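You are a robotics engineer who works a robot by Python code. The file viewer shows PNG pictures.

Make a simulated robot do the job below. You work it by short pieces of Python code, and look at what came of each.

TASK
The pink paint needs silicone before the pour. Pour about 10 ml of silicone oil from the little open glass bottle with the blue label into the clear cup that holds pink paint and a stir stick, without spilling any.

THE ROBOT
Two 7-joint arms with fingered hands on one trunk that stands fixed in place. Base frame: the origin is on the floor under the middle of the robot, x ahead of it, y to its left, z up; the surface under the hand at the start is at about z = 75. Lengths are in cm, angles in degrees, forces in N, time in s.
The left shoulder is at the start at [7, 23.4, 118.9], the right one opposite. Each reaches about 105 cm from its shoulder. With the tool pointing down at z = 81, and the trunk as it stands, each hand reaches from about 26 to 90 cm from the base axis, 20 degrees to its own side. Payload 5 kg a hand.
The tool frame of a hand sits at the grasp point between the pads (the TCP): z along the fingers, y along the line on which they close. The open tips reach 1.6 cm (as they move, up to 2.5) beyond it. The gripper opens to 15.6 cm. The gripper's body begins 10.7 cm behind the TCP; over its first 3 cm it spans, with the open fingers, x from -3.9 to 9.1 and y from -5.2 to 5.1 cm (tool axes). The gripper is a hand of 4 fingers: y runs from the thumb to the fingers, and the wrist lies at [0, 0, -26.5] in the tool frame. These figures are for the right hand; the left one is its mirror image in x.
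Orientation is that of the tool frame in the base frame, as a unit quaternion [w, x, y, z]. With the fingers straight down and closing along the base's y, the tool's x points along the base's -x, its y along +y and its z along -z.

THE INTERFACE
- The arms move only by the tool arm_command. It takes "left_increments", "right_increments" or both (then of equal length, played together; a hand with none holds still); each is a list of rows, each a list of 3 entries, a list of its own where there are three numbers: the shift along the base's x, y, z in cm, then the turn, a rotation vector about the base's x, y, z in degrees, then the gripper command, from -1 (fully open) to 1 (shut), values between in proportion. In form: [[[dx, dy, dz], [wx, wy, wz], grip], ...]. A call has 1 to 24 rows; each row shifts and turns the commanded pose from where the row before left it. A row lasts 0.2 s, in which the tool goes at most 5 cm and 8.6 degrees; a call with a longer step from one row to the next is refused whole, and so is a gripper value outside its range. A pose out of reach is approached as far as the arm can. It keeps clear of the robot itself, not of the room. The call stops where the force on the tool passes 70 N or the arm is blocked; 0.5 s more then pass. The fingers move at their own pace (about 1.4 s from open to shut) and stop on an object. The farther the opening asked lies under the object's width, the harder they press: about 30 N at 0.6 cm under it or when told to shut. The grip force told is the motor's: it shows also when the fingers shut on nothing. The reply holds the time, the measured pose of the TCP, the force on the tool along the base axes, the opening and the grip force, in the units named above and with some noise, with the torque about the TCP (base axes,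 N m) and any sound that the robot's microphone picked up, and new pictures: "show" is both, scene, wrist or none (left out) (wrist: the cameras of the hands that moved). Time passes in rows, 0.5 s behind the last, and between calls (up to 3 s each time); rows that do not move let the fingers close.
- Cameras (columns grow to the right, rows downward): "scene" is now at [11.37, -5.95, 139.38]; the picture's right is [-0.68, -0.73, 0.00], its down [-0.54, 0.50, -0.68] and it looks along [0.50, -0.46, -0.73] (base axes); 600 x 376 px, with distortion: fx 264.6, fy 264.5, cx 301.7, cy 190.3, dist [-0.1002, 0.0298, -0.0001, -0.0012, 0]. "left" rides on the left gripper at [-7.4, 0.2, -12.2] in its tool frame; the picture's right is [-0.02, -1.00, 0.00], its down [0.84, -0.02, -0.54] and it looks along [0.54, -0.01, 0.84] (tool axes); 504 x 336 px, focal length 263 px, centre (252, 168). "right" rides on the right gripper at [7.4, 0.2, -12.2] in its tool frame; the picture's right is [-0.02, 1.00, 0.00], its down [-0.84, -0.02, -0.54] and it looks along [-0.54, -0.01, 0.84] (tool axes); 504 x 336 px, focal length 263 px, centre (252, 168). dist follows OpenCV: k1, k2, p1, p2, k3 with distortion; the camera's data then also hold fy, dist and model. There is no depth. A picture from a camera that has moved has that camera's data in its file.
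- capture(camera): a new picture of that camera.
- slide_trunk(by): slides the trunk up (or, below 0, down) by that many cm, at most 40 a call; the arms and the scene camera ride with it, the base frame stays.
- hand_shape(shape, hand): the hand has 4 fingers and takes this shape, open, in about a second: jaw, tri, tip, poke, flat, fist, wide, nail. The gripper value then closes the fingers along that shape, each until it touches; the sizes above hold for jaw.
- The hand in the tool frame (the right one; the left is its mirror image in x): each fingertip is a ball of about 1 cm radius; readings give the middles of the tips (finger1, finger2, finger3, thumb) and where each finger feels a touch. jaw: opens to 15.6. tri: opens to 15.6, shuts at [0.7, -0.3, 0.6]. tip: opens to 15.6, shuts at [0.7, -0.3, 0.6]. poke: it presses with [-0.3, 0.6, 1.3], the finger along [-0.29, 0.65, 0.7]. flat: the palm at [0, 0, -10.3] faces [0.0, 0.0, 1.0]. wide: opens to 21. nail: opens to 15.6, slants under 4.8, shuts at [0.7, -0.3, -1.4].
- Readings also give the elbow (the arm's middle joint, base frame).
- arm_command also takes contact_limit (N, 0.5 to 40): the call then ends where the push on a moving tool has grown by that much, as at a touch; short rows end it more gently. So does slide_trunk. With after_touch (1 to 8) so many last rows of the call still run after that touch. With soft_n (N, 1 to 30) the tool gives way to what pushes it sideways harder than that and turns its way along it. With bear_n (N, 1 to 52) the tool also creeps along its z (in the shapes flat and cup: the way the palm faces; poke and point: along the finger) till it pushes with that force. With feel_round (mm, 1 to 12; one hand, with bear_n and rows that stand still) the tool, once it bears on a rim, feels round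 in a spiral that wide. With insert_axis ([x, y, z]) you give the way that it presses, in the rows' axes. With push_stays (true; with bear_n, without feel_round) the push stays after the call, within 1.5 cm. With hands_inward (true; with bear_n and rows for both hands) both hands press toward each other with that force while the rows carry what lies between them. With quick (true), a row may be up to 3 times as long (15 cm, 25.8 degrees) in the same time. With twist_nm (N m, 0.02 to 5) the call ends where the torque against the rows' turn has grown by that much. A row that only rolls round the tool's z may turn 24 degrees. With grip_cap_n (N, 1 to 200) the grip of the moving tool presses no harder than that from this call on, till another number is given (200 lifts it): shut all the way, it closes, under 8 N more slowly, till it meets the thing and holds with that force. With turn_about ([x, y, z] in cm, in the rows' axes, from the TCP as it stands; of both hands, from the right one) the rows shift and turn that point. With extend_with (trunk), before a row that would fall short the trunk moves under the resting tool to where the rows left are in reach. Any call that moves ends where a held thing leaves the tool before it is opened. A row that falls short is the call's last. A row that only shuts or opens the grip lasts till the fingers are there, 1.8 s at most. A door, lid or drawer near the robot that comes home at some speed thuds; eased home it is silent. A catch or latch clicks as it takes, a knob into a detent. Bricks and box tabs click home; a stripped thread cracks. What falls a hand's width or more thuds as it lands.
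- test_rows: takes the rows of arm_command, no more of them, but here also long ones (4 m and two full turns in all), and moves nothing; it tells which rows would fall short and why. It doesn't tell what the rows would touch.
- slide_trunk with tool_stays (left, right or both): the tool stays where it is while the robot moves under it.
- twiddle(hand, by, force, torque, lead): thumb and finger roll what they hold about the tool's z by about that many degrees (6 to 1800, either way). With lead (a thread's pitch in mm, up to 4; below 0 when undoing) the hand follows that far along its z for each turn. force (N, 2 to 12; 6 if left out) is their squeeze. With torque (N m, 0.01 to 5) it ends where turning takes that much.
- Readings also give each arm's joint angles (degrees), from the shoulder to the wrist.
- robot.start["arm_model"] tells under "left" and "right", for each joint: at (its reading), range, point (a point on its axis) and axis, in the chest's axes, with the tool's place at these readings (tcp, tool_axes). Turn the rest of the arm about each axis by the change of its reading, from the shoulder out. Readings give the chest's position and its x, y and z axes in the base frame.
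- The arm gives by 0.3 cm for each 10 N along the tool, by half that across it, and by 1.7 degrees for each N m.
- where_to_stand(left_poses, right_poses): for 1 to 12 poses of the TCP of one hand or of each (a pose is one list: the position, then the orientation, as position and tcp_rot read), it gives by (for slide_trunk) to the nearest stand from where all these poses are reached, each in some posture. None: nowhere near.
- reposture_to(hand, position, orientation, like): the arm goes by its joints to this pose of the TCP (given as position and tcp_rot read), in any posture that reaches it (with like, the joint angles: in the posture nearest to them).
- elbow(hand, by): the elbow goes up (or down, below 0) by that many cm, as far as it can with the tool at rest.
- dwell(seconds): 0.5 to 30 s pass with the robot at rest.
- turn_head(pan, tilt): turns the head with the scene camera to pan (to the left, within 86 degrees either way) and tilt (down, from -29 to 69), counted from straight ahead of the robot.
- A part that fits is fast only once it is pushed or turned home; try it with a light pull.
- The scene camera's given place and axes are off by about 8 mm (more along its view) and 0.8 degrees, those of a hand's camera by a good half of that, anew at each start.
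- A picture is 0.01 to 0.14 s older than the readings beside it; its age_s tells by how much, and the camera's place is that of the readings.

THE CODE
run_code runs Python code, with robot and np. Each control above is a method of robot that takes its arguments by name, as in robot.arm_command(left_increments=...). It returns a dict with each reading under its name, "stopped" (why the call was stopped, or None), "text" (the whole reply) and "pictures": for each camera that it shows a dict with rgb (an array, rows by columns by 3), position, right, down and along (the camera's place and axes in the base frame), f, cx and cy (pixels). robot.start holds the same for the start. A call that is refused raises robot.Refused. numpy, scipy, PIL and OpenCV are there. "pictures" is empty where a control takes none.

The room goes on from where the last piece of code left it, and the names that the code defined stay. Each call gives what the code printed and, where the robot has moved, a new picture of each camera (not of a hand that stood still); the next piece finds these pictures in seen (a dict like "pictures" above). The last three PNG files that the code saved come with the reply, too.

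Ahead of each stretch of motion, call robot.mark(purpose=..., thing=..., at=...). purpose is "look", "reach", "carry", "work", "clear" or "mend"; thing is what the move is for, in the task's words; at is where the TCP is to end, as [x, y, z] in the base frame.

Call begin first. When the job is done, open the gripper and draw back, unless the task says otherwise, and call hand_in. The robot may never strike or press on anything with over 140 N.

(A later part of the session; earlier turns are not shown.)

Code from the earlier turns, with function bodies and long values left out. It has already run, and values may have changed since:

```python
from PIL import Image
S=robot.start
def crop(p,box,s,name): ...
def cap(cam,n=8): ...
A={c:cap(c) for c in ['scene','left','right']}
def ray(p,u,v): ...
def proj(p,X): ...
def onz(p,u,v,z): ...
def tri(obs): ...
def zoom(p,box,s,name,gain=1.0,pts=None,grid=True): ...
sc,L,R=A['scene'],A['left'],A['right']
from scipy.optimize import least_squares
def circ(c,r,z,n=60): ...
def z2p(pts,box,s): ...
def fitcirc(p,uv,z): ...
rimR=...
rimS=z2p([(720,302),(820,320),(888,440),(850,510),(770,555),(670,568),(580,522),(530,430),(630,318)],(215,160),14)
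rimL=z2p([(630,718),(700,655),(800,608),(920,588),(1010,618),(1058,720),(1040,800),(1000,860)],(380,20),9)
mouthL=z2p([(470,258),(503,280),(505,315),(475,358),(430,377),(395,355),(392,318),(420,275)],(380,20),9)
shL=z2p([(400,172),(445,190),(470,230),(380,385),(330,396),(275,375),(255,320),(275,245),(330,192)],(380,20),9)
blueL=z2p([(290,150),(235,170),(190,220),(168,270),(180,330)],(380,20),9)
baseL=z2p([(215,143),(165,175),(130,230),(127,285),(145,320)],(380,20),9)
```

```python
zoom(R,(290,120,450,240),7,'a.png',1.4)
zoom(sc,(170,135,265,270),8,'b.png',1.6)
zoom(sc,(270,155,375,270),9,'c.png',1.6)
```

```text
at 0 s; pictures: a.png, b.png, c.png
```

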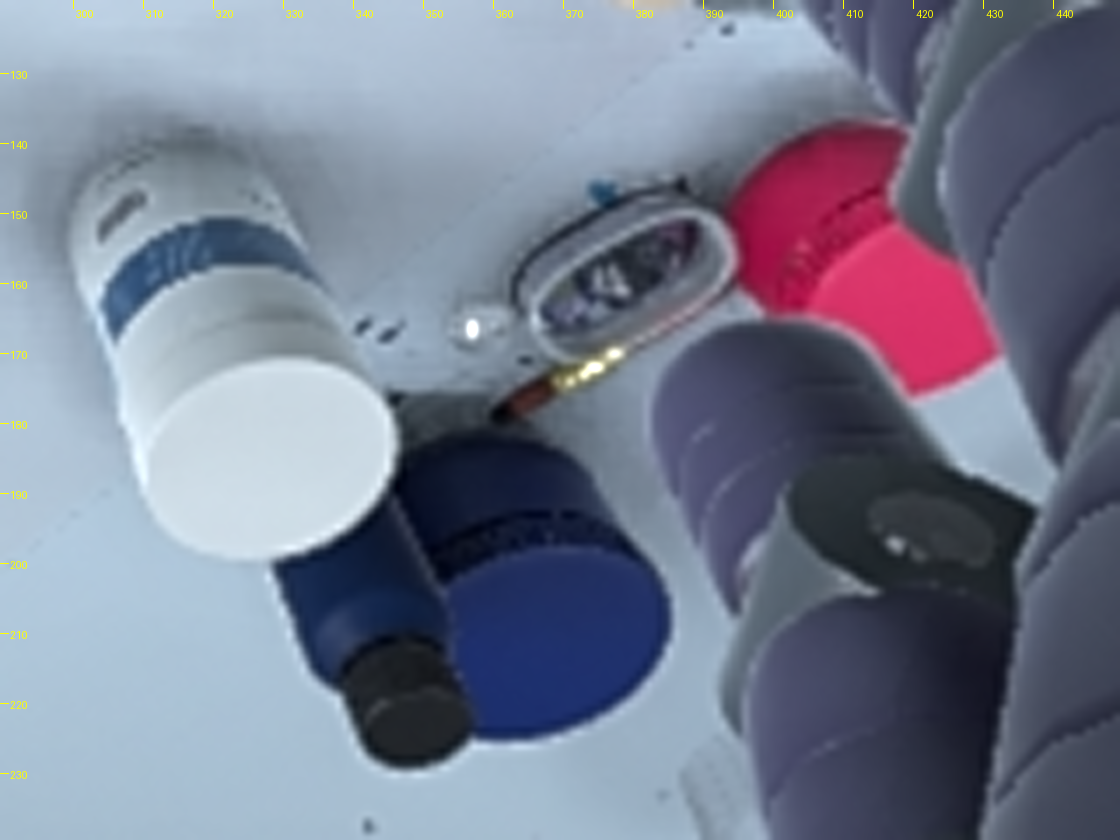

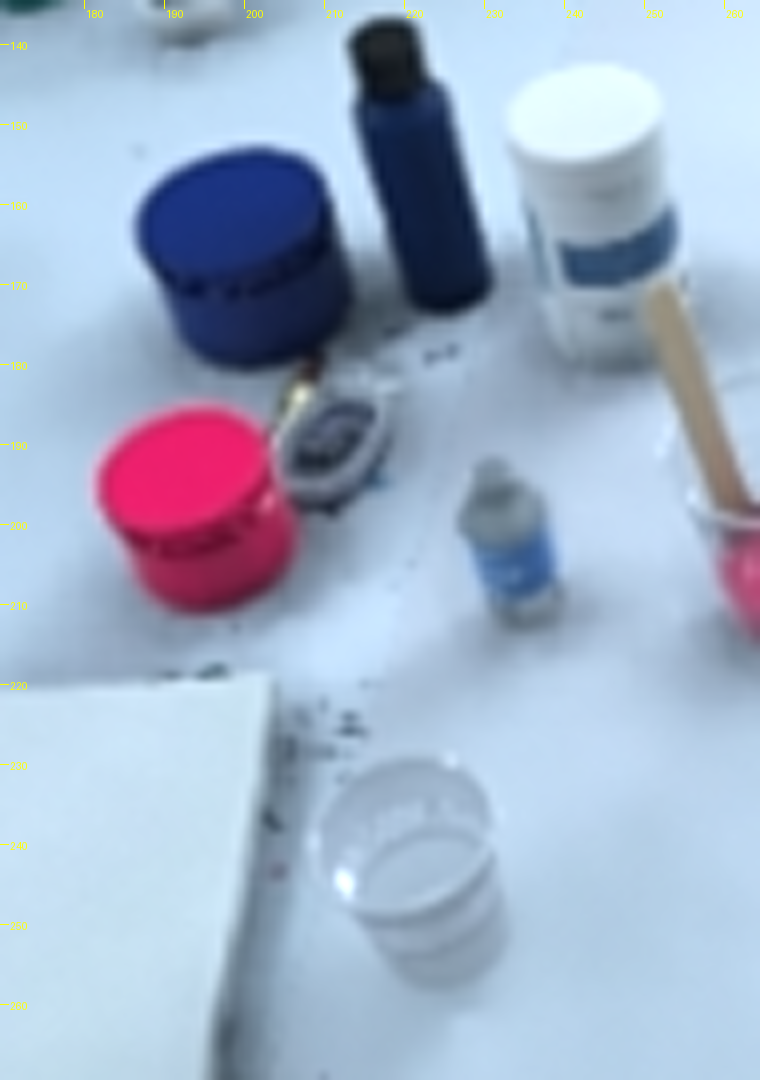

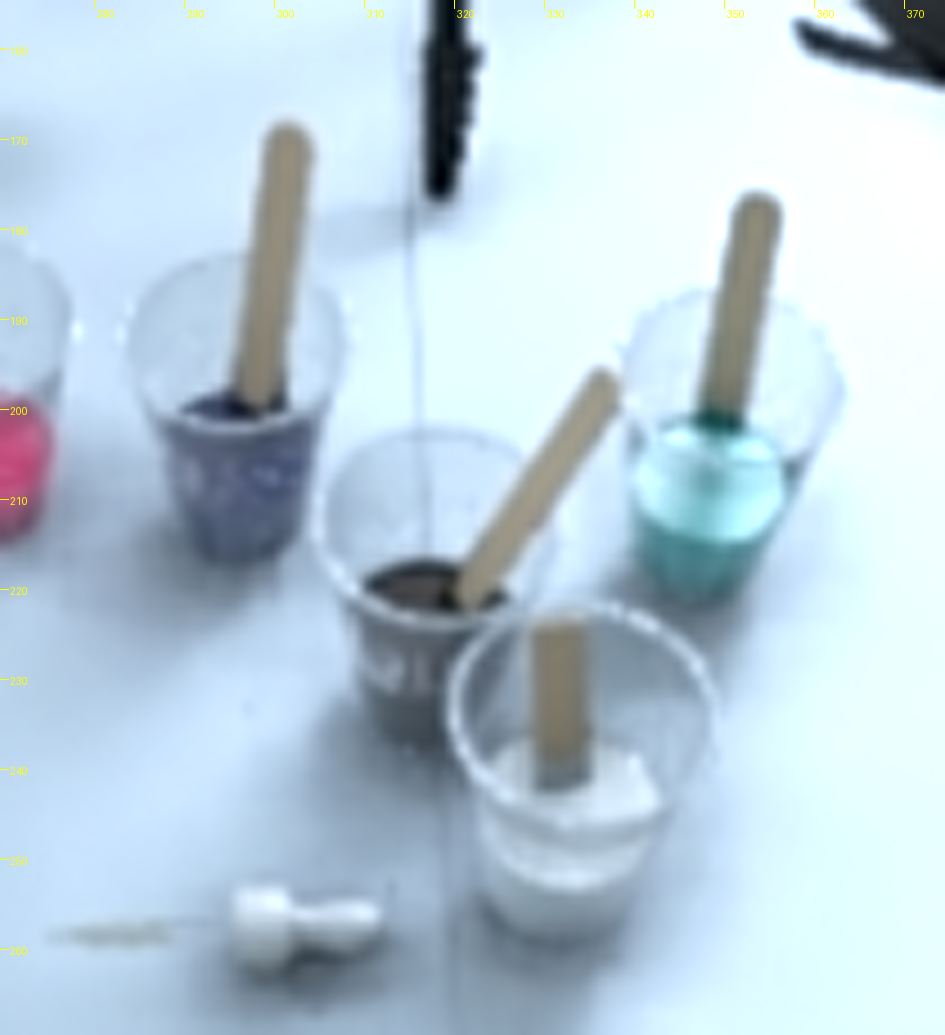

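```python
from scipy.spatial.transform import Rotation as Ro, Slerp
def q2R(q): return Ro.from_quat([q[1],q[2],q[3],q[0]]).as_matrix()
def R2q(M): q=Ro.from_matrix(M).as_quat(); return [q[3],q[0],q[1],q[2]]
def Rl(psi,al):
    psi,al=np.radians([psi,al]); h=np.array([np.cos(psi),np.sin(psi),0]); Z=np.array([0,0,1.])
    z=h*np.cos(al)-Z*np.sin(al); x=-(Z*np.cos(al)+h*np.sin(al)); return np.c_[x,np.cross(z,x),z]
pj=z2p([(200,408),(265,425),(272,470),(230,515),(160,530),(110,515),(98,485),(135,432)],(170,135),8)
ec=z2p([(410,757),(470,775),(494,830),(460,890),(390,918),(335,900),(313,845),(345,783)],(170,135),8)
print('pinkjar',fitcirc(sc,pj,80.3),'watercup',fitcirc(sc,ec,81.5))
print('tin',tri([(sc,210.5,189.5),(R,379.5,159)]),'navy stick',tri([(sc,301.5,168.5),(R,307.5,55)]))
def handpts(w,bulge=1.6):
    P=[]
    for sx in(-2.2,2.2):
        for sy in(-1,1):
            yt=w/2+1
            J=np.array([[sx,sy*3.5,-10.3],[sx,sy*max(5.0,yt+bulge),-5],[sx,sy*(yt+bulge*.6),-1.6],[sx,sy*yt,.6]])
            for k,(a,b) in enumerate(zip(J[:-1],J[1:])):
                for t in np.linspace(0,1,5): P.append([*(a+(b-a)*t),1.3 if k<2 else 1.3-.3*t])
    for x in np.linspace(-2.7,2.7,4):
        for y in np.linspace(-4.1,4.1,5):
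            for z in(-11.7,-13.5,-15): P.append([x,y,z,1.5])
    for z in(-18,-21,-24,-26.5): P.append([0,0,z,4.5])
    for y in(-1.2,0,1.2): P.append([-7.6,y,-13,2.0])
    return np.array(P)
cyl={'pinkjar':(74.4,-18.8,3.7,80.5),'water':(53,-15.7,3.3,81.6),'pinkcup':(57,-33.8,3.85,84.1),'navy':(50,-39.4,3.85,84.1),'white':(74.2,-38,3.5,87),'tin':(74.5,-25,3.2,77.5),'canvas':(60,-8,9,76.6),'table':(60,-20,99,75)}
sticks={'stick':([59,-33.2,78.3],[61,-32.8,89.3]),'navystick':([51,-41.5,79],[52,-43.5,89.5])}
def clear(p,M,w,extra=None):
    H=handpts(w)
    if extra is not None: H=np.r_[H,extra]
    X=H[:,:3]@M.T+p; out={}
    for k,(x,y,r,zt) in cyl.items():
        dr=np.hypot(X[:,0]-x,X[:,1]-y)-r; dz=X[:,2]-zt
        d=np.where((dr>0)&(dz>0),np.hypot(dr,dz),np.maximum(dr,dz))-H[:,3]; out[k]=round(float(d.min()),1)
    for k,(a,b) in sticks.items():
        a,b=np.array(a),np.array(b); t=np.clip((X-a)@(b-a)/((b-a)@(b-a)),0,1)
        out[k]=round(float((np.linalg.norm(X-a-t[:,None]*(b-a),axis=1)-H[:,3]-.9).min()),1)
    return {k:v for k,v in out.items() if v<4}
B=np.array([64.4,-26.6,75.])
for psi in(-90,-84,-78,-72):
    print(psi,clear(B+[0,0,3.2],Rl(psi,29),5.5))
def lin(p0,M0,p1,M1,g): return [list(map(float,p1-p0)),list(map(float,Ro.from_matrix(M1@M0.T).as_rotvec(degrees=True))),g]
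def pourpose(Mg,hg,az,th,lip,H=7.2,rl=.8,yaw=0):
    d=np.array([np.cos(np.radians(az)),np.sin(np.radians(az)),0]); a=np.cross([0,0,1],d)
    T=Ro.from_rotvec(a*np.radians(th)).as_matrix()
    return np.array(lip)-T@(np.array([0,0,H-hg])+d*rl), T@Ro.from_euler('z',yaw,degrees=True).as_matrix()@Mg
p0=np.array(S['left_position']);M0=q2R(S['left_tcp_rot'])
Mg=Rl(-82,29);pg=B+[0,0,3.2]
bt=np.array([[*(Mg.T@np.array([0,0,h-3.2])),r] for h,r in[(.8,1.8),(2,1.62),(3,1.62),(4.2,1.62),(6.4,.9)]])
for az,yaw in[(-25,0),(-40,0),(-55,0),(-25,20),(-40,20),(-60,20),(-90,30),(-10,30)]:
    rows=[lin(p0,M0,pg,Mg,0)];pp,MM=pg,Mg; print('--',az,yaw)
    for th in(0,40,60,80,100):
        p,M=pourpose(Mg,3.2,az,th,[56.3,-33.8,88+max(0,70-th)*.08],yaw=yaw); rows.append(lin(pp,MM,p,M,0));pp,MM=p,M
        if th>=60: print(th,p,clear(p,M,3.2,bt))
    print(robot.test_rows(left_increments=rows)['text'])
```

```text
pinkjar (array([ 73.49, -18.3 ,   3.3 ]), np.float64(0.15417244532519803)) watercup (array([ 52.63, -15.59,   2.99]), np.float64(0.10230855131813721))
tin (array([ 75.92, -24.36,  75.73]), [array([-0.5, -0.4]), array([-0.4, -0.8])]) navy stick (array([ 52.52, -44.03,  88.36]), [array([-0.6, -0.2]), array([-0.8, -1.3])])
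-90 {'pinkjar': 0.2, 'water': 2.5, 'pinkcup': 1.8, 'tin': 1.0, 'canvas': 2.6, 'table': -0.0, 'stick': 3.2}
-84 {'pinkjar': 0.6, 'water': 1.3, 'pinkcup': 1.6, 'tin': 1.3, 'canvas': 2.8, 'table': -0.0, 'stick': 2.9}
-78 {'pinkjar': 1.1, 'water': 0.2, 'pinkcup': 1.5, 'tin': 1.8, 'canvas': 3.1, 'table': -0.0, 'stick': 2.6}
-72 {'pinkjar': 1.7, 'water': -0.7, 'pinkcup': 1.4, 'tin': 2.2, 'canvas': 3.0, 'table': -0.0, 'stick': 2.5}
-- -25 0
60 [ 52.8  -32.17  87.49] {'pinkcup': 0.6, 'navy': 3.0, 'stick': 1.0}
80 [ 52.6  -32.08  88.09] {'pinkcup': 0.3, 'navy': 3.3, 'stick': 1.5}
100 [ 52.86 -32.19  89.48] {'pinkcup': 0.9, 'navy': 3.5, 'stick': 2.1}
left hand would fall short: row 6 (row 6: joint 2 at its end (1 is at the shoulder); short by 1.4 cm and 21.0 degrees; no clear posture reaches the last pose from here; it does with the tool turned by [-3.0, -17.0, 25.0] degrees about the base axes; with extend_with the robot looks for a place from which the rows are in reach)
left fingertips at the last pose, as now bent (base frame): [[54.5, -29.1, 81.1], [52.0, -26.0, 82.9], [50.3, -35.7, 97.4], [52.8, -38.9, 95.6]]
-- -40 0
60 [ 53.34 -31.32  87.49] {'pinkcup': 0.7, 'stick': 0.8}
80 [ 53.18 -31.18  88.09] {'pinkcup': 0.4, 'stick': 1.0}
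100 [ 53.39 -31.36  89.48] {'pinkcup': 1.2, 'stick': 1.0}
left hand would fall short: row 5, 6 (row 5: joint 2 at its end (1 is at the shoulder); short by 0.4 cm and 12.0 degrees; no clear posture reaches the last pose from here; with extend_with the robot looks for a place from which the rows are in reach)
left fingertips at the last pose, as now bent (base frame): [[57.2, -27.4, 82.2], [55.4, -24.0, 84.5], [48.6, -35.4, 96.1], [50.4, -38.7, 93.8]]
-- -55 0
60 [ 54.08 -30.63  87.49] {'pinkcup': 1.0, 'navy': 3.7, 'stick': 0.3}
80 [ 53.96 -30.46  88.09] {'pinkcup': 0.7, 'navy': 3.7, 'stick': 0.1}
100 [ 54.12 -30.69  89.48] {'pinkcup': 1.5, 'stick': -0.2}
left hand would fall short: row 5, 6 (row 5: joint 2 at its end (1 is at the shoulder); short by 0.5 cm and 16.0 degrees; no clear posture reaches the last pose from here; with extend_with the robot looks for a place from which the rows are in reach)
left fingertips at the last pose, as now bent (base frame): [[60.3, -27.1, 83.9], [59.1, -23.7, 86.4], [47.1, -33.9, 94.3], [48.3, -37.3, 91.7]]
-- -25 20
60 [ 52.8  -32.17  87.49] {'pinkcup': 0.8, 'navy': 3.0, 'stick': 1.9}
80 [ 52.6  -32.08  88.09] {'pinkcup': 0.5, 'navy': 3.7, 'stick': 2.2}
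100 [ 52.86 -32.19  89.48] {'pinkcup': 1.3, 'stick': 2.1}
left hand would fall short: row 6 (row 6: joint 2 at its end (1 is at the shoulder); short by 1.4 cm and 21.0 degrees; no clear posture reaches the last pose from here; it does with the tool turned by [-7.0, -23.0, 18.0] degrees about the base axes; with extend_with the robot looks for a place from which the rows are in reach)
left fingertips at the last pose, as now bent (base frame): [[55.8, -26.9, 82.7], [53.2, -24.2, 85.1], [49.0, -37.7, 95.5], [51.6, -40.4, 93.2]]
-- -40 20
60 [ 53.34 -31.32  87.49] {'pinkcup': 1.1, 'navy': 3.1, 'stick': 1.6}
80 [ 53.18 -31.18  88.09] {'pinkcup': 0.9, 'navy': 3.1, 'stick': 1.4}
100 [ 53.39 -31.36  89.48] {'pinkcup': 1.7, 'navy': 3.9, 'stick': 0.9}
left hand would fall short: row 5, 6 (row 5: the arm would meet the robot's body; short by 0.3 cm and 11.0 degrees; no clear posture reaches the last pose from here; with extend_with the robot looks for a place from which the rows are in reach)
left fingertips at the last pose, as now bent (base frame): [[58.8, -26.0, 84.5], [56.7, -23.2, 87.1], [47.1, -36.5, 93.6], [49.3, -39.3, 91.0]]
-- -60 20
60 [ 54.37 -30.45  87.49] {'pinkcup': 1.5, 'navy': 3.0, 'stick': 1.0}
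80 [ 54.26 -30.27  88.09] {'pinkcup': 1.6, 'navy': 3.1, 'stick': 0.4}
100 [ 54.4  -30.51  89.48] {'pinkcup': 2.4, 'navy': 3.8, 'stick': -0.2}
left hand would fall short: row 5, 6 (row 5: joint 2 at its end (1 is at the shoulder); short by 0.4 cm and 15.0 degrees; no clear posture reaches the last pose from here; with extend_with the robot looks for a place from which the rows are in reach)
left fingertips at the last pose, as now bent (base frame): [[62.6, -27.2, 87.3], [61.0, -24.2, 90.1], [45.8, -33.1, 90.7], [47.4, -36.1, 87.9]]
-- -90 30
60 [ 56.3  -29.94  87.49] {'pinkcup': 0.7, 'navy': 3.1, 'stick': 0.3}
80 [ 56.3  -29.72  88.09] {'pinkcup': 0.5, 'navy': 2.9, 'stick': 0.2, 'navystick': 3.6}
100 [ 56.3  -30.    89.48] {'pinkcup': 1.3, 'navy': 3.0, 'stick': 0.1, 'navystick': 0.4}
left hand would fall short: row 5, 6 (row 5: joint 2 at its end (1 is at the shoulder); short by 0.3 cm and 10.0 degrees; no clear posture reaches the last pose from here; it does with the tool turned by [-24.0, 3.0, -18.0] degrees about the base axes; with extend_with the robot looks for a place from which the rows are in reach)
left fingertips at the last pose, as now bent (base frame): [[64.2, -32.3, 93.3], [62.9, -28.8, 95.6], [49.0, -26.9, 85.0], [50.3, -30.4, 82.6]]
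-- -10 30
60 [ 52.49 -33.13  87.49] {'pinkcup': 0.7, 'navy': 1.8, 'stick': 2.4}
80 [ 52.28 -33.09  88.09] {'pinkcup': 0.4, 'navy': 2.8, 'stick': 2.9}
100 [ 52.56 -33.14  89.48] {'pinkcup': 1.2, 'navy': 3.6, 'stick': 3.2}
every row is in reach
left fingertips at the last pose, as now bent (base frame): [[53.9, -27.8, 82.2], [50.7, -25.8, 84.5], [50.4, -39.0, 96.1], [53.6, -41.0, 93.8]]
at 0 s; pictures: scene
```

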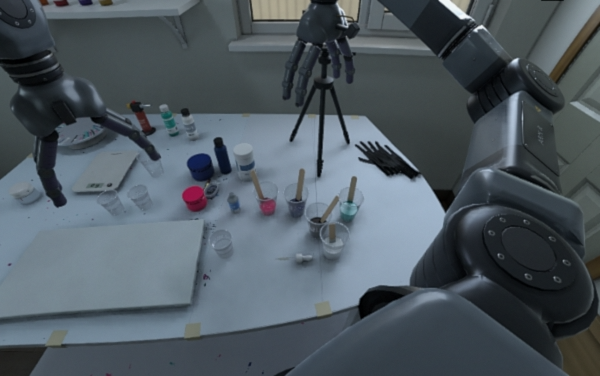

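```python
cyl['pinkjar']=(74,-18.5,3.5,80.5); cyl['water']=(53,-15.7,3.1,81.8); cyl['tin']=(75.5,-24.4,3.2,77.5)
sticks['navystick']=([51,-41.5,79],[52.5,-44,89.3])
def camL(p,M):
    M0=q2R(S['left_tcp_rot']); T=M@M0.T
    return dict(position=p+T@(L['position']-np.array(S['left_position'])),right=T@L['right'],down=T@L['down'],along=T@L['along'],f=L['f'],cx=252,cy=168)
Mg=Rl(-84,29)
for az,yaw in[(-15,35),(-10,30),(-10,45),(0,30),(0,40),(0,55),(15,45),(15,65),(-10,20),(0,15)]:
    rows=[lin(p0,M0,pg,Mg,0)];pp,MM=pg,Mg; print('--',az,yaw,'phi',az-(-84+yaw))
    d=np.array([np.cos(np.radians(az)),np.sin(np.radians(az)),0])
    for th in(0,40,60,80,95,105,115):
        lip=np.array([57,-33.8,88.3+max(0,70-th)*.08])-d*1.0
        p,M=pourpose(Mg,3.2,az,th,lip,yaw=yaw); rows.append(lin(pp,MM,p,M,0));pp,MM=p,M
        if th in(60,80,95): print(th,p,clear(p,M,3.2,bt),proj(camL(p,M),[57,-33.8,78.3]).round())
    print(robot.test_rows(left_increments=rows)['text'].split('\n')[0][:130])
```

```text
-- -15 35 phi 34
60 [ 52.3  -32.54  87.79] {'pinkcup': 1.1, 'navy': 2.5, 'stick': 2.9} [[169.  53.]]
80 [ 52.09 -32.49  88.39] {'pinkcup': 0.8, 'navy': 3.5, 'stick': 3.2} [[151.  -4.]]
95 [ 52.25 -32.53  89.45] {'pinkcup': 1.4, 'stick': 3.4} [[135. -57.]]
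left hand would fall short: row 6, 7, 8 (row 6: the arm would meet the robot's body; short by 0.8 cm and 11.0 degrees; no clear po
-- -10 30 phi 44
60 [ 52.21 -32.96  87.79] {'pinkcup': 1.0, 'navy': 2.1, 'stick': 2.7} [[145.  64.]]
80 [ 52.   -32.92  88.39] {'pinkcup': 0.7, 'navy': 3.1, 'stick': 3.2} [[121.   8.]]
95 [ 52.16 -32.95  89.45] {'pinkcup': 1.3, 'navy': 3.6, 'stick': 3.5} [[100. -46.]]
left hand would fall short: row 7, 8 (row 7: joint 2, 3 at its end (1 is at the shoulder); short by 0.4 cm and 5.0 degrees; no cle
-- -10 45 phi 29
60 [ 52.21 -32.96  87.79] {'pinkcup': 1.2, 'navy': 2.1, 'stick': 3.3} [[181.  49.]]
80 [ 52.   -32.92  88.39] {'pinkcup': 1.0, 'navy': 3.1, 'stick': 3.6} [[166.  -8.]]
95 [ 52.16 -32.95  89.45] {'pinkcup': 1.6, 'stick': 3.7} [[153. -61.]]
left hand would fall short: row 6, 7, 8 (row 6: joint 2 at its end (1 is at the shoulder); short by 0.5 cm and 7.0 degrees; no cle
-- 0 30 phi 54
60 [ 52.14 -33.8   87.79] {'pinkcup': 0.9, 'navy': 1.2, 'stick': 2.7} [[122.  78.]]
80 [ 51.92 -33.8   88.39] {'pinkcup': 0.6, 'navy': 2.5, 'stick': 3.3} [[92. 23.]]
95 [ 52.08 -33.8   89.45] {'pinkcup': 1.1, 'navy': 2.7, 'stick': 3.7} [[ 64. -31.]]
every row is in reach
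-- 0 40 phi 44
60 [ 52.14 -33.8   87.79] {'pinkcup': 1.0, 'navy': 1.2, 'stick': 3.1} [[145.  64.]]
80 [ 51.92 -33.8   88.39] {'pinkcup': 0.7, 'navy': 2.5, 'stick': 3.6} [[121.   8.]]
95 [ 52.08 -33.8   89.45] {'pinkcup': 1.3, 'navy': 3.1, 'stick': 3.9} [[100. -46.]]
every row is in reach
-- 0 55 phi 29
60 [ 52.14 -33.8   87.79] {'pinkcup': 1.2, 'navy': 1.2, 'stick': 3.6} [[181.  49.]]
80 [ 51.92 -33.8   88.39] {'pinkcup': 1.0, 'navy': 2.5} [[166.  -8.]]
95 [ 52.08 -33.8   89.45] {'pinkcup': 1.6, 'navy': 3.8, 'stick': 3.9} [[153. -61.]]
left hand would fall short: row 7, 8 (row 7: the arm would meet the robot's body; short by 0.6 cm and 9.0 degrees; no clear postur
-- 15 45 phi 54
60 [ 52.3  -35.06  87.79] {'pinkcup': 0.9, 'navy': 0.7, 'stick': 3.1} [[122.  78.]]
80 [ 52.09 -35.11  88.39] {'pinkcup': 0.6, 'navy': 1.8, 'stick': 3.7} [[92. 23.]]
95 [ 52.25 -35.07  89.45] {'pinkcup': 1.1, 'navy': 2.1, 'stick': 3.9} [[ 64. -31.]]
every row is in reach
-- 15 65 phi 34
60 [ 52.3  -35.06  87.79] {'pinkcup': 1.1, 'navy': 0.7, 'stick': 3.8} [[169.  53.]]
80 [ 52.09 -35.11  88.39] {'pinkcup': 0.8, 'navy': 2.1} [[151.  -4.]]
95 [ 52.25 -35.07  89.45] {'pinkcup': 1.4, 'navy': 2.8, 'stick': 3.9} [[135. -57.]]
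every row is in reach
-- -10 20 phi 54
60 [ 52.21 -32.96  87.79] {'pinkcup': 0.9, 'navy': 2.1, 'stick': 2.3} [[122.  78.]]
80 [ 52.   -32.92  88.39] {'pinkcup': 0.6, 'navy': 3.1, 'stick': 2.9} [[92. 23.]]
95 [ 52.16 -32.95  89.45] {'pinkcup': 1.1, 'navy': 3.1, 'stick': 3.3} [[ 64. -31.]]
left hand would fall short: row 8 (row 8: joint 2 at its end (1 is at the shoulder); short by 0.9 cm and 12.0 degrees; the last po
-- 0 15 phi 69
60 [ 52.14 -33.8   87.79] {'pinkcup': 0.9, 'navy': 1.2, 'stick': 2.0} [[ 92. 106.]]
80 [ 51.92 -33.8   88.39] {'pinkcup': 0.3, 'navy': 2.1, 'stick': 2.7} [[49. 53.]]
95 [ 52.08 -33.8   89.45] {'pinkcup': 0.4, 'navy': 2.2, 'stick': 3.3} [[10. -1.]]
every row is in reach
at 0 s; pictures: scene
```

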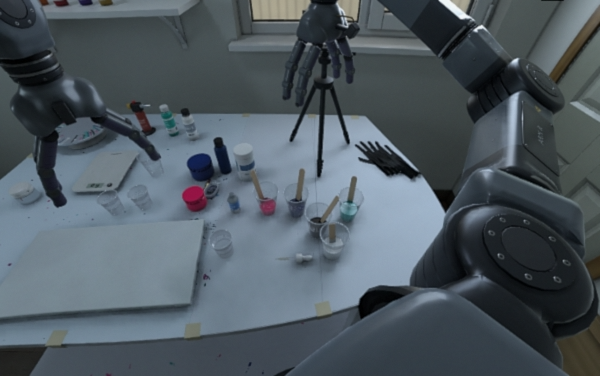

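```python
st={'p':p0.copy(),'M':M0.copy(),'g':-1.0}
def rows_from(poses,gs):
    rows=[];p,M=st['p'],st['M']
    for (q,N),g in zip(poses,gs):
        rows.append(lin(p,M,q,N,float(g))); p,M=q,N
    return rows
def show(r):
    print('\n'.join(l for l in r['text'].split('\n') if not l.startswith(('right_','chest axes','head'))))
def go(poses,gs,quiet=False,**kw):
    if np.isscalar(gs): gs=[gs]*len(poses)
    rows=rows_from(poses,gs)
    r=robot.arm_command(left_increments=rows,**kw)
    if r['stopped']: st['p']=np.array(r['left_position']);st['M']=q2R(r['left_tcp_rot'])
    else: st['p'],st['M']=poses[-1][0].copy(),poses[-1][1].copy()
    st['g']=gs[-1]; st['r']=r
    if not quiet: show(r)
    return r
def ease(n,a=.25):
    t=(np.arange(n)+.5)/n; v=np.minimum(1,np.minimum(t,1-t)/a); s=np.cumsum(v); return s/s[-1]
def bez(P,t):
    P=[np.array(x,float) for x in P]
    while len(P)>1: P=[a+(b-a)*t for a,b in zip(P[:-1],P[1:])]
    return P[0]
def slerp(Ma,Mb,t): return Ro.from_rotvec(Ro.from_matrix(Mb@Ma.T).as_rotvec()*t).as_matrix()@Ma
def gw(w): return 1-2*w/15.6
Mg=Rl(-84,29); pg=B+[0,0,3.3]; ppre=pg-7.5*Mg[:,2]
ts=ease(18)
poses=[(bez([p0,ppre-13*Mg[:,2]+[0,0,2],ppre],t),slerp(M0,Mg,t)) for t in ts]
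gs=[-1+(gw(6)+1)*min(1,t*1.3) for t in ts]
for (p,M),g in zip(poses,gs): print(p,clear(p,M,7.8*(1-g)))
rows=rows_from(poses,gs); print(max(np.linalg.norm(r[1]) for r in rows))
t=robot.test_rows(left_increments=rows)['text'];print(t)
if t.startswith('every'):
    robot.mark(purpose='reach',thing='little glass bottle with the blue label',at=list(map(float,ppre)))
    r=go(poses,gs)
    L1=cap('left'); zoom(L1,(152,40,352,240),5,'a.png',1.4)
```

```text
[ 63.05  -2.64 107.9 ] {}
[ 63.03  -2.95 107.02] {}
[ 62.99  -3.49 105.59] {}
[ 62.95  -4.26 103.65] {}
[ 62.91  -5.31 101.24] {}
[62.9  -6.41 98.93] {}
[62.9  -7.56 96.73] {}
[62.92 -8.77 94.64] {}
[ 62.96 -10.04  92.65] {}
[ 63.01 -11.36  90.77] {}
[ 63.09 -12.74  88.99] {}
[ 63.19 -14.17  87.31] {}
[ 63.3  -15.66  85.74] {'water': 2.7}
[ 63.43 -17.2   84.28] {'pinkjar': 3.5, 'water': 1.5}
[ 63.55 -18.44  83.21] {'pinkjar': 2.4, 'water': 0.8, 'canvas': 3.9}
[ 63.64 -19.34  82.49] {'pinkjar': 1.6, 'water': 0.5, 'canvas': 3.4}
[ 63.69 -19.89  82.07] {'pinkjar': 1.1, 'water': 0.4, 'canvas': 3.1, 'table': 3.8}
[ 63.71 -20.08  81.94] {'pinkjar': 1.0, 'water': 0.3, 'canvas': 3.0, 'table': 3.7}
7.408035827063958
every row is in reach
left fingertips at the last pose, as now bent (base frame): [[72.6, -20.7, 83.6], [72.4, -18.6, 79.7], [54.9, -20.4, 79.7], [55.1, -22.5, 83.6]]
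t: 3.9
left_position: [63.76, -20.1, 82.05]
left_tcp_rot: [0.375, 0.576, 0.641, -0.342]
left_ft_force: [0.3, -0.6, 0.3]
left_ft_torque: [0.05, 0.01, -0.05]
left_width: 6.03
left_grip_force: 0.1
left_shape: jaw
left_fingertips: [[-2.17, 4.04, 0.58], [2.16, 3.96, 0.59], [2.2, -3.99, 0.58], [-2.19, -3.94, 0.6]]
left_joint angles: [46.9, 22.3, -66.4, 73.1, -74.2, 42.8, -157.2]
left_elbow: [32.47, 33.82, 97.08]
left joints allow a turn about the tool's z of: [10.0, -360.0]
trunk travel left (down, up): [-57.5, 36.5]
chest position: [-0.15, -0.04, 118.85]
at 4 s; pictures: scene, left, a.png
```

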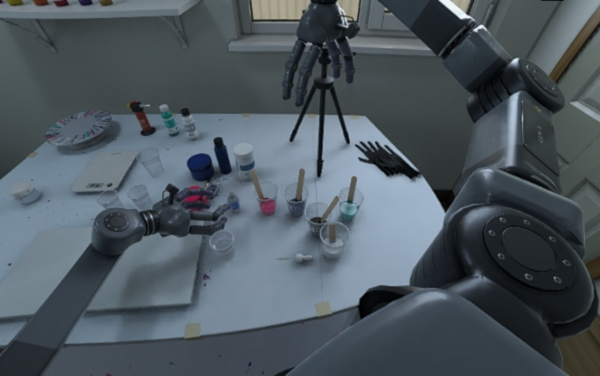

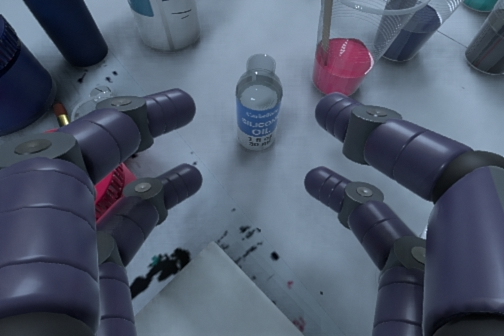

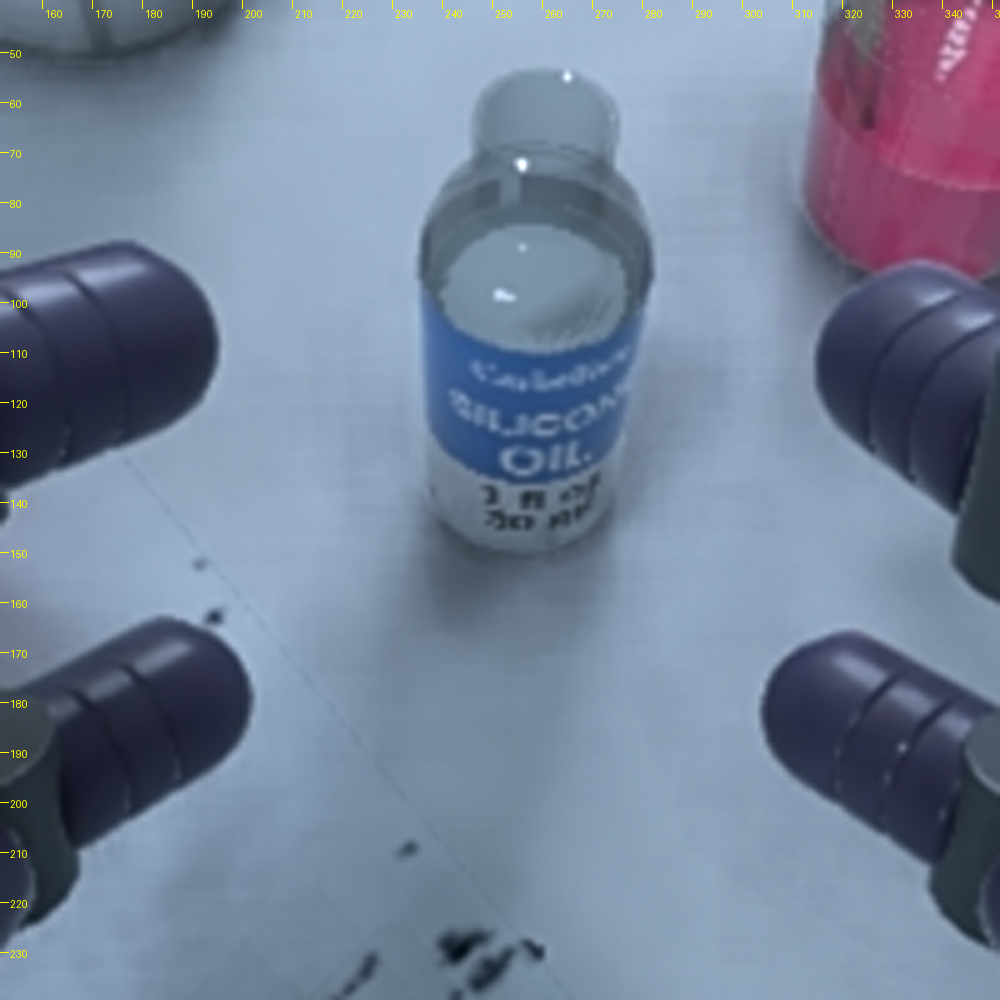

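```python
r1=r; p1=np.array(r['left_position']);M1=q2R(r['left_tcp_rot'])
def tool_cam(c,p,M): return dict(position=M.T@(c['position']-p),right=M.T@c['right'],down=M.T@c['down'],along=M.T@c['along'],f=c['f'],cx=252,cy=168)
TC=tool_cam(L1,p1,M1); print(TC)
def onx(c,u,v,x):
    o,d=ray(c,u,v); return o+d*(x-o[0])/d[0]
for u,v,x in[(366,191,1.0),(143,187,1.0),(415,250,.9),(105,253,.9),(120,103,-3.4),(376,114,-3.4),(30,147,-3.5)]: print(onx(TC,u,v,x))
tips=np.array([[-2.2,4,.6],[2.2,4,.6],[2.2,-4,.6],[-2.2,-4,.6]])
def sph(c,X,r,n=40):
    d=X-c['position'];D=np.linalg.norm(d);d/=D;a=np.cross(d,[.3,.5,.8]);a/=np.linalg.norm(a);b=np.cross(d,a)
    t=np.linspace(0,2*np.pi,n,endpoint=False);return X-d*r*r/D+r*np.sqrt(1-r*r/D/D)*(np.outer(np.cos(t),a)+np.outer(np.sin(t),b))
pts=np.vstack([sph(L1,M1@t+p1,1) for t in tips]+[circ(B,1.62,75),circ(B,1.62,79.7),circ(B,.84,82.2)])
zoom(L1,(140,30,380,220),5,'a.png',1.4,pts=pts)
zoom(L1,(220,45,295,160),10,'b.png',1.5)
sc1=cap('scene'); zoom(sc1,(130,165,260,265),9,'c.png',1.7)
```

```text
{'position': array([ -7.21,   0.15, -12.19]), 'right': array([-0.02, -1.  , -0.  ]), 'down': array([ 0.84, -0.02, -0.55]), 'along': array([ 0.55, -0.01,  0.84]), 'f': 263.1, 'cx': 252, 'cy': 168}
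[ 1.   -5.9  -1.53]
[ 1.    5.48 -1.55]
[ 0.9  -6.4  -5.35]
[ 0.9   5.42 -5.72]
[-3.4   5.51 -1.62]
[-3.4 -4.9 -2.2]
[-3.5   6.34 -5.63]
at 4 s; pictures: a.png, b.png, c.png
```

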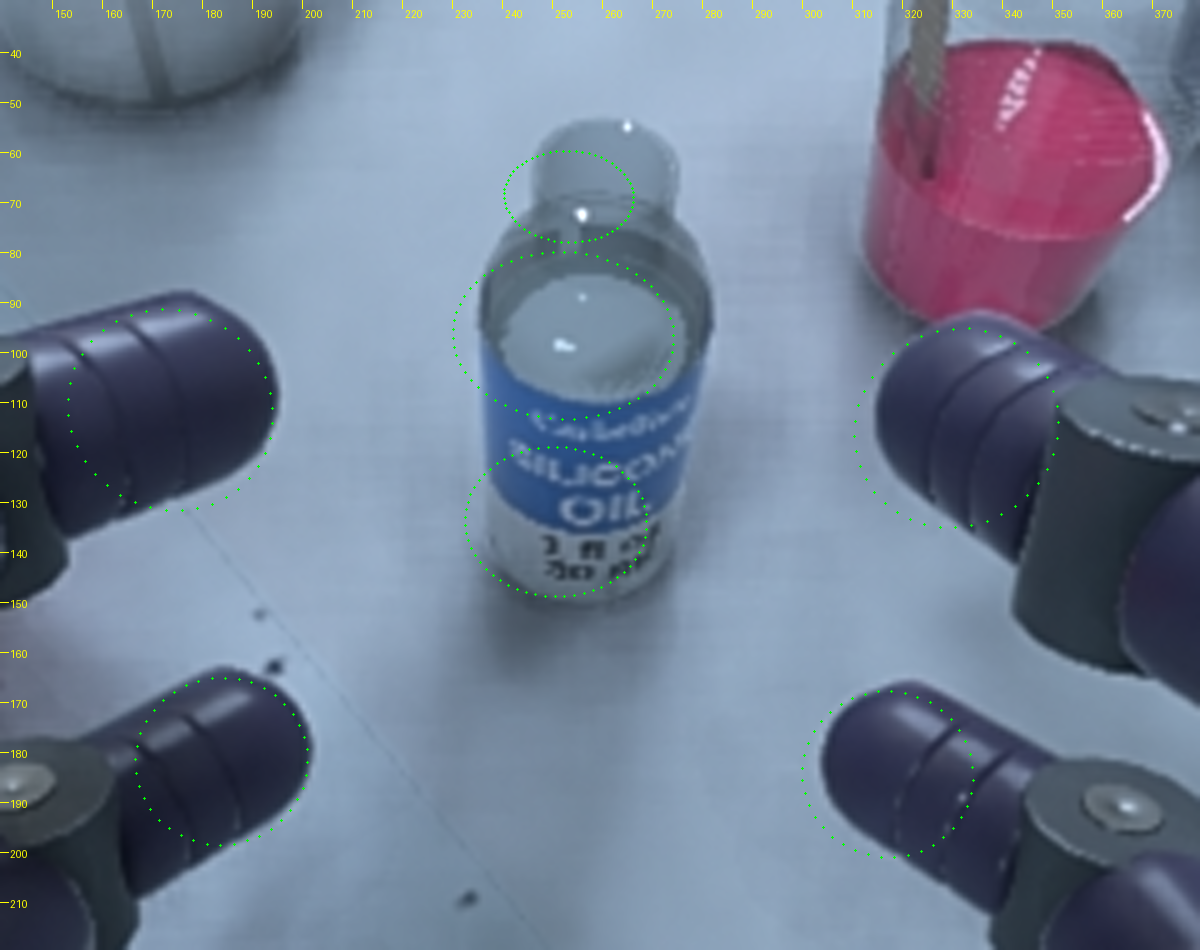

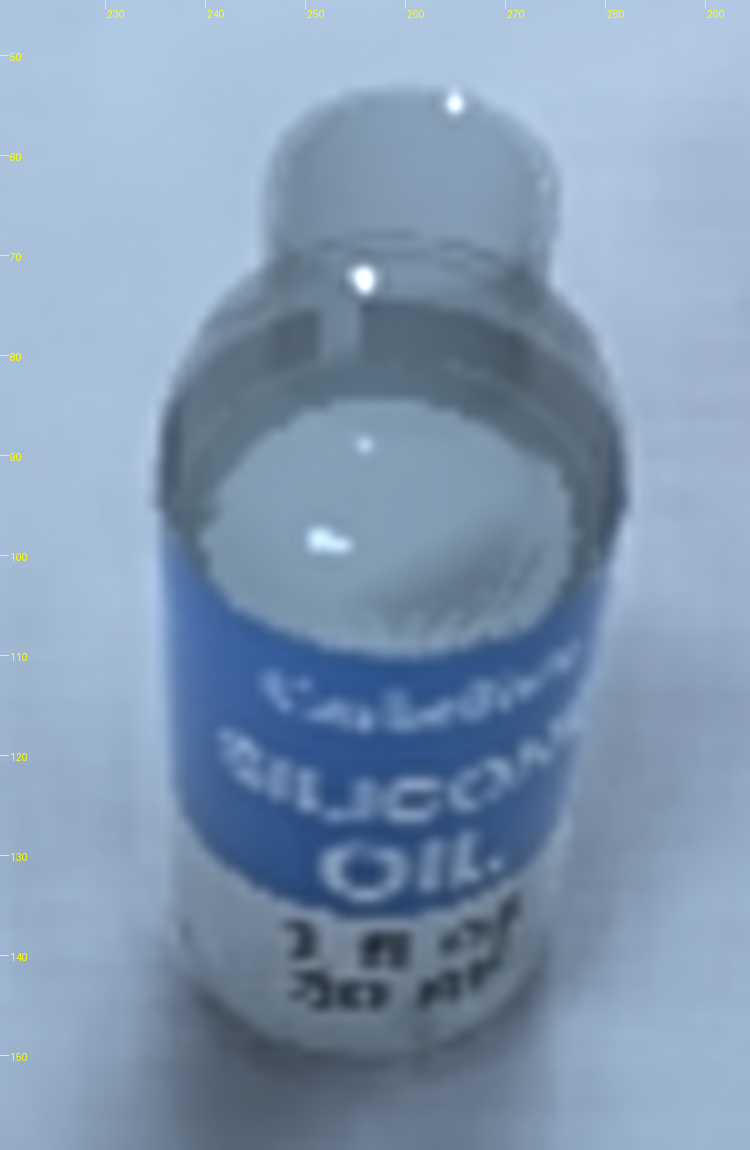

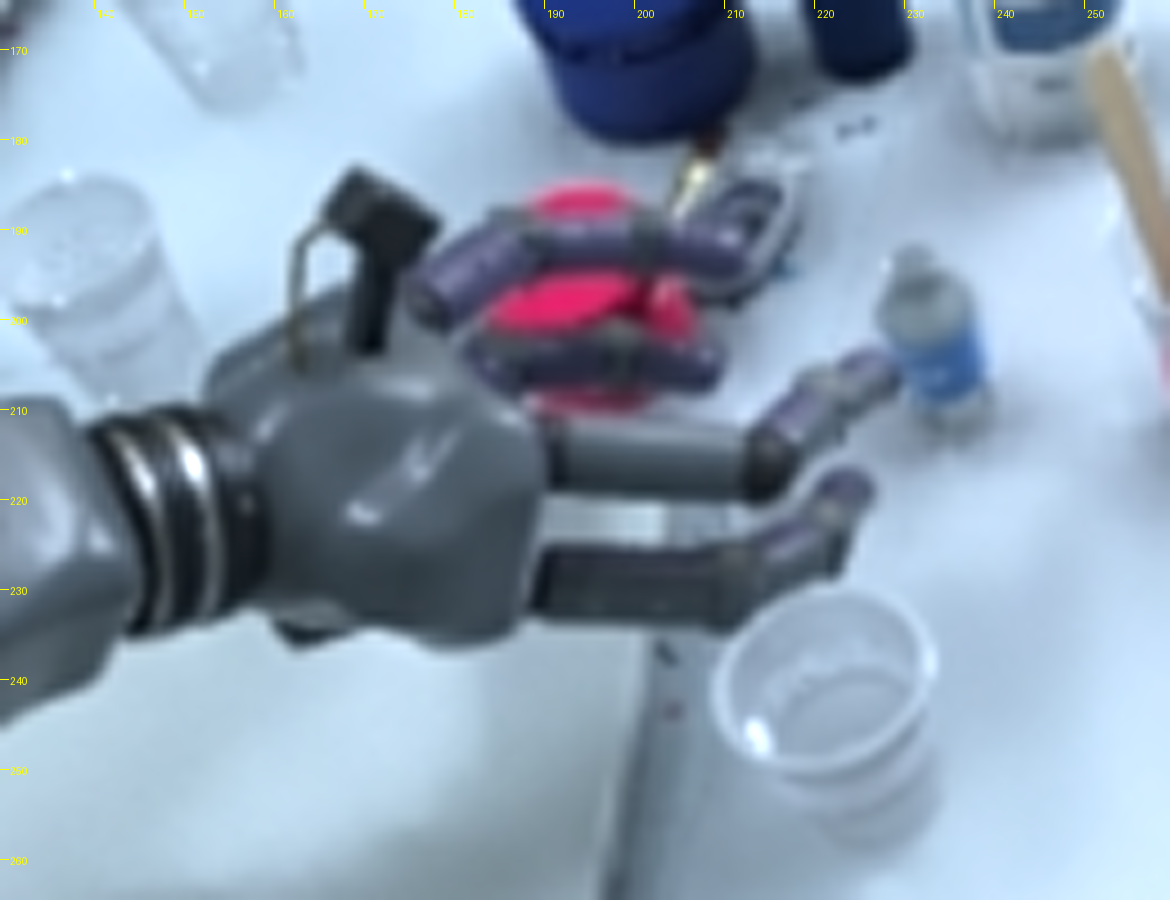

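```python
zoom(sc,(200,220,245,268),12,'t1.png',1.5);zoom(sc1,(200,220,245,268),12,'t2.png',1.5)
Image.fromarray(np.hstack([np.array(Image.open('t1.png')),np.array(Image.open('t2.png'))])).save('a.png')
R1=cap('right')
zoom(R,(440,10,504,80),8,'t1.png',1.3);zoom(R1,(440,10,504,80),8,'t2.png',1.3)
Image.fromarray(np.hstack([np.array(Image.open('t1.png')),np.array(Image.open('t2.png'))])).save('b.png')
zoom(L1,(290,0,460,110),7,'c.png',1.5)
```

```text
at 4 s; pictures: t2.png, b.png, c.png
```

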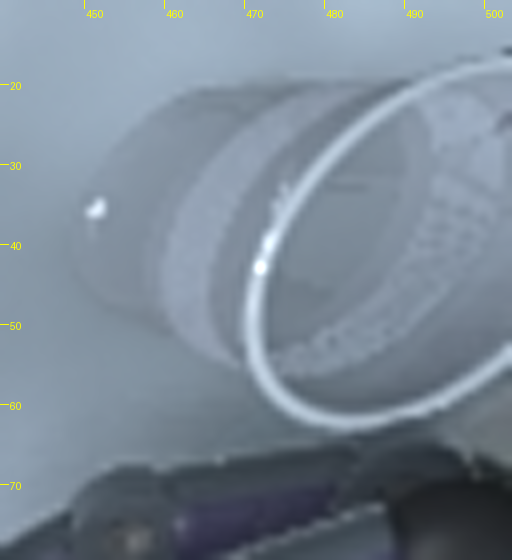

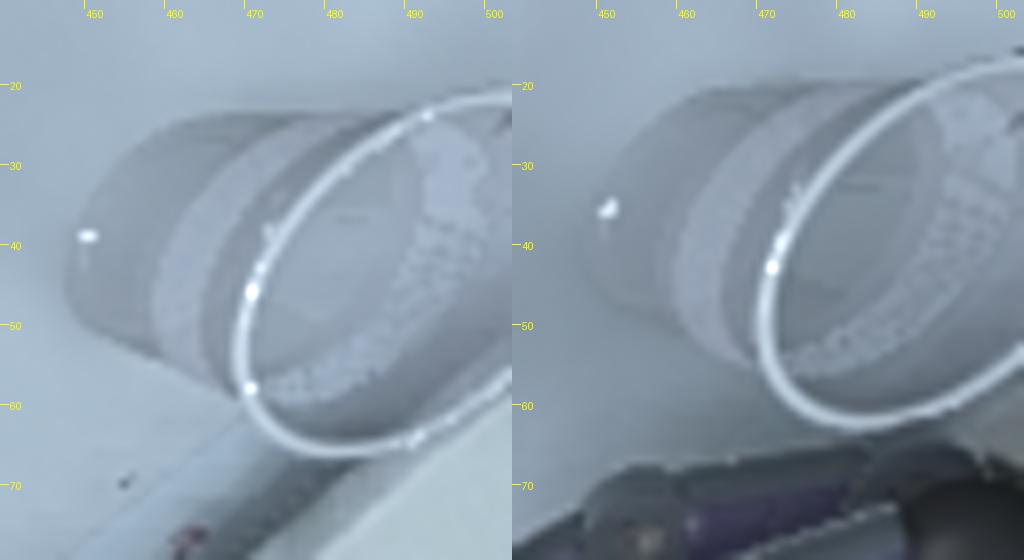

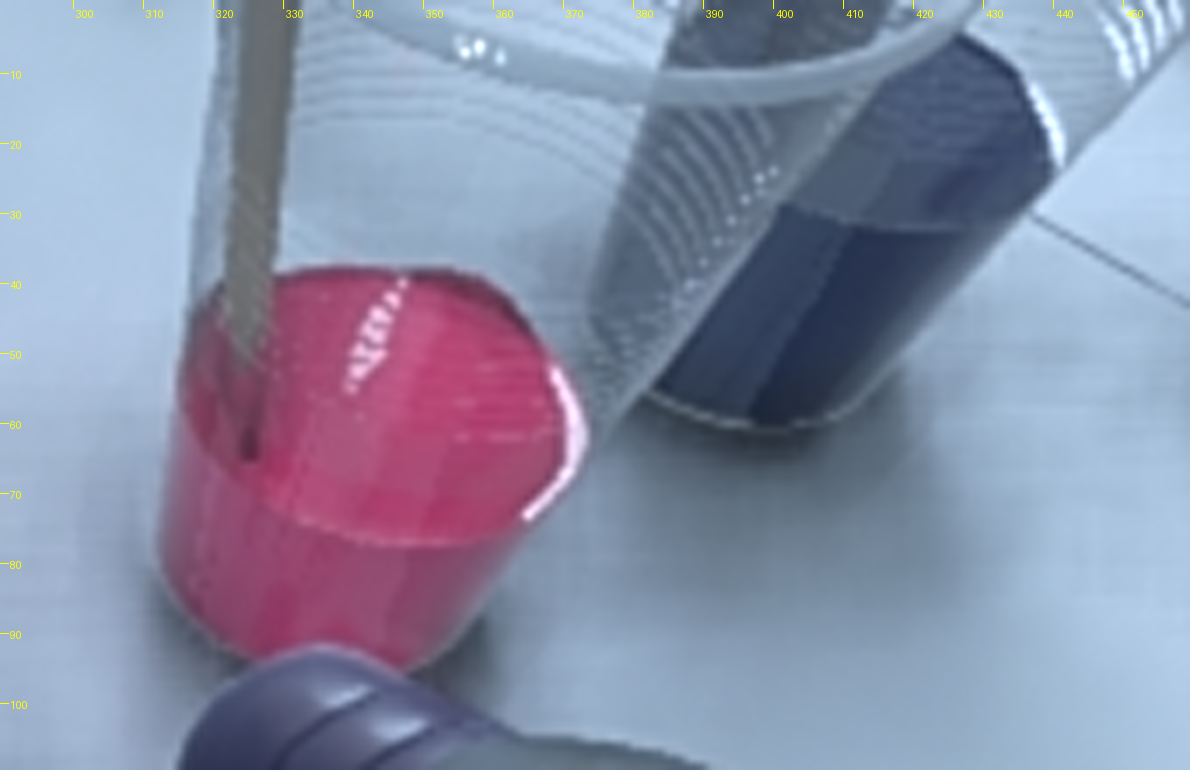

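```python
def dark(p,u,v,r=3):
    g=p['f32'].mean(2); u0,v0=int(round(u)),int(round(v)); w=g[v0-r:v0+r+1,u0-r:u0+r+1]
    w=np.clip(np.median(g[v0-r-1:v0+r+2,u0-r-1:u0+r+2])-w,0,None); w=np.clip(w-w.max()*.3,0,None); yy,xx=np.mgrid[-r:r+1,-r:r+1]
    return u0+(w*xx).sum()/w.sum(), v0+(w*yy).sum()/w.sum()
obs={'s1':[('L',*dark(L,389.5,10.3)),('L1',*dark(L1,194.5,162.7)),('R',*dark(R,393.5,123.8,2))],
's2':[('L',*dark(L,397.3,7.4,2)),('L1',*dark(L1,191.5,152.5,2)),('R',*dark(R,388,125.8,2))],
's3':[('L',*dark(L,359.7,37.5,2)),('L1',*dark(L1,233,209.3))],
's4':[('L',*dark(L,336.3,59.6)),('L1',*dark(L1,275,255,4)),('R',*dark(R,437.9,87.8))],
's5':[('R',*dark(R,341.5,166,2)),('L1',*dark(L1,114,73.5,3))]}
for k,o in obs.items(): print(k,np.round([x[1:] for x in o],1).tolist(),tri([({'L':L,'L1':L1,'R':R}[c],u,v) for c,u,v in o]))
zoom(L1,(60,50,200,140),8,'a.png',1.5); zoom(L1,(80,140,330,336),4,'b.png',1.5)
```

```text
s1 [[389.6, 10.5], [193.4, 164.1], [393.5, 123.8]] (array([ 68.85, -22.93,  74.7 ]), [array([-1. ,  2.5]), array([-0.4,  1.2]), array([-1. ,  1.6])])
s2 [[397.2, 7.3], [191.6, 152.4], [388.0, 126.0]] (array([ 69.26, -23.95,  74.75]), [array([-0.8,  2.7]), array([-0.8,  1.6]), array([-1. ,  1.5])])
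s3 [[359.8, 37.6], [233.3, 209.3]] (array([ 65.15, -20.4 ,  72.09]), [array([-0.1, -0. ]), array([-0. , -0.1])])
s4 [[336.5, 59.8], [274.4, 255.7], [438.0, 87.9]] (array([ 61.68, -16.44,  74.54]), [array([-0.8,  2.4]), array([-2.9,  0.2]), array([-0.9,  0.9])])
s5 [[341.9, 166.5], [114.5, 72.7]] (array([ 78.36, -31.75,  75.3 ]), [array([0.1, 0.9]), array([2.2, 1. ])])
at 4 s; pictures: a.png, b.png
```

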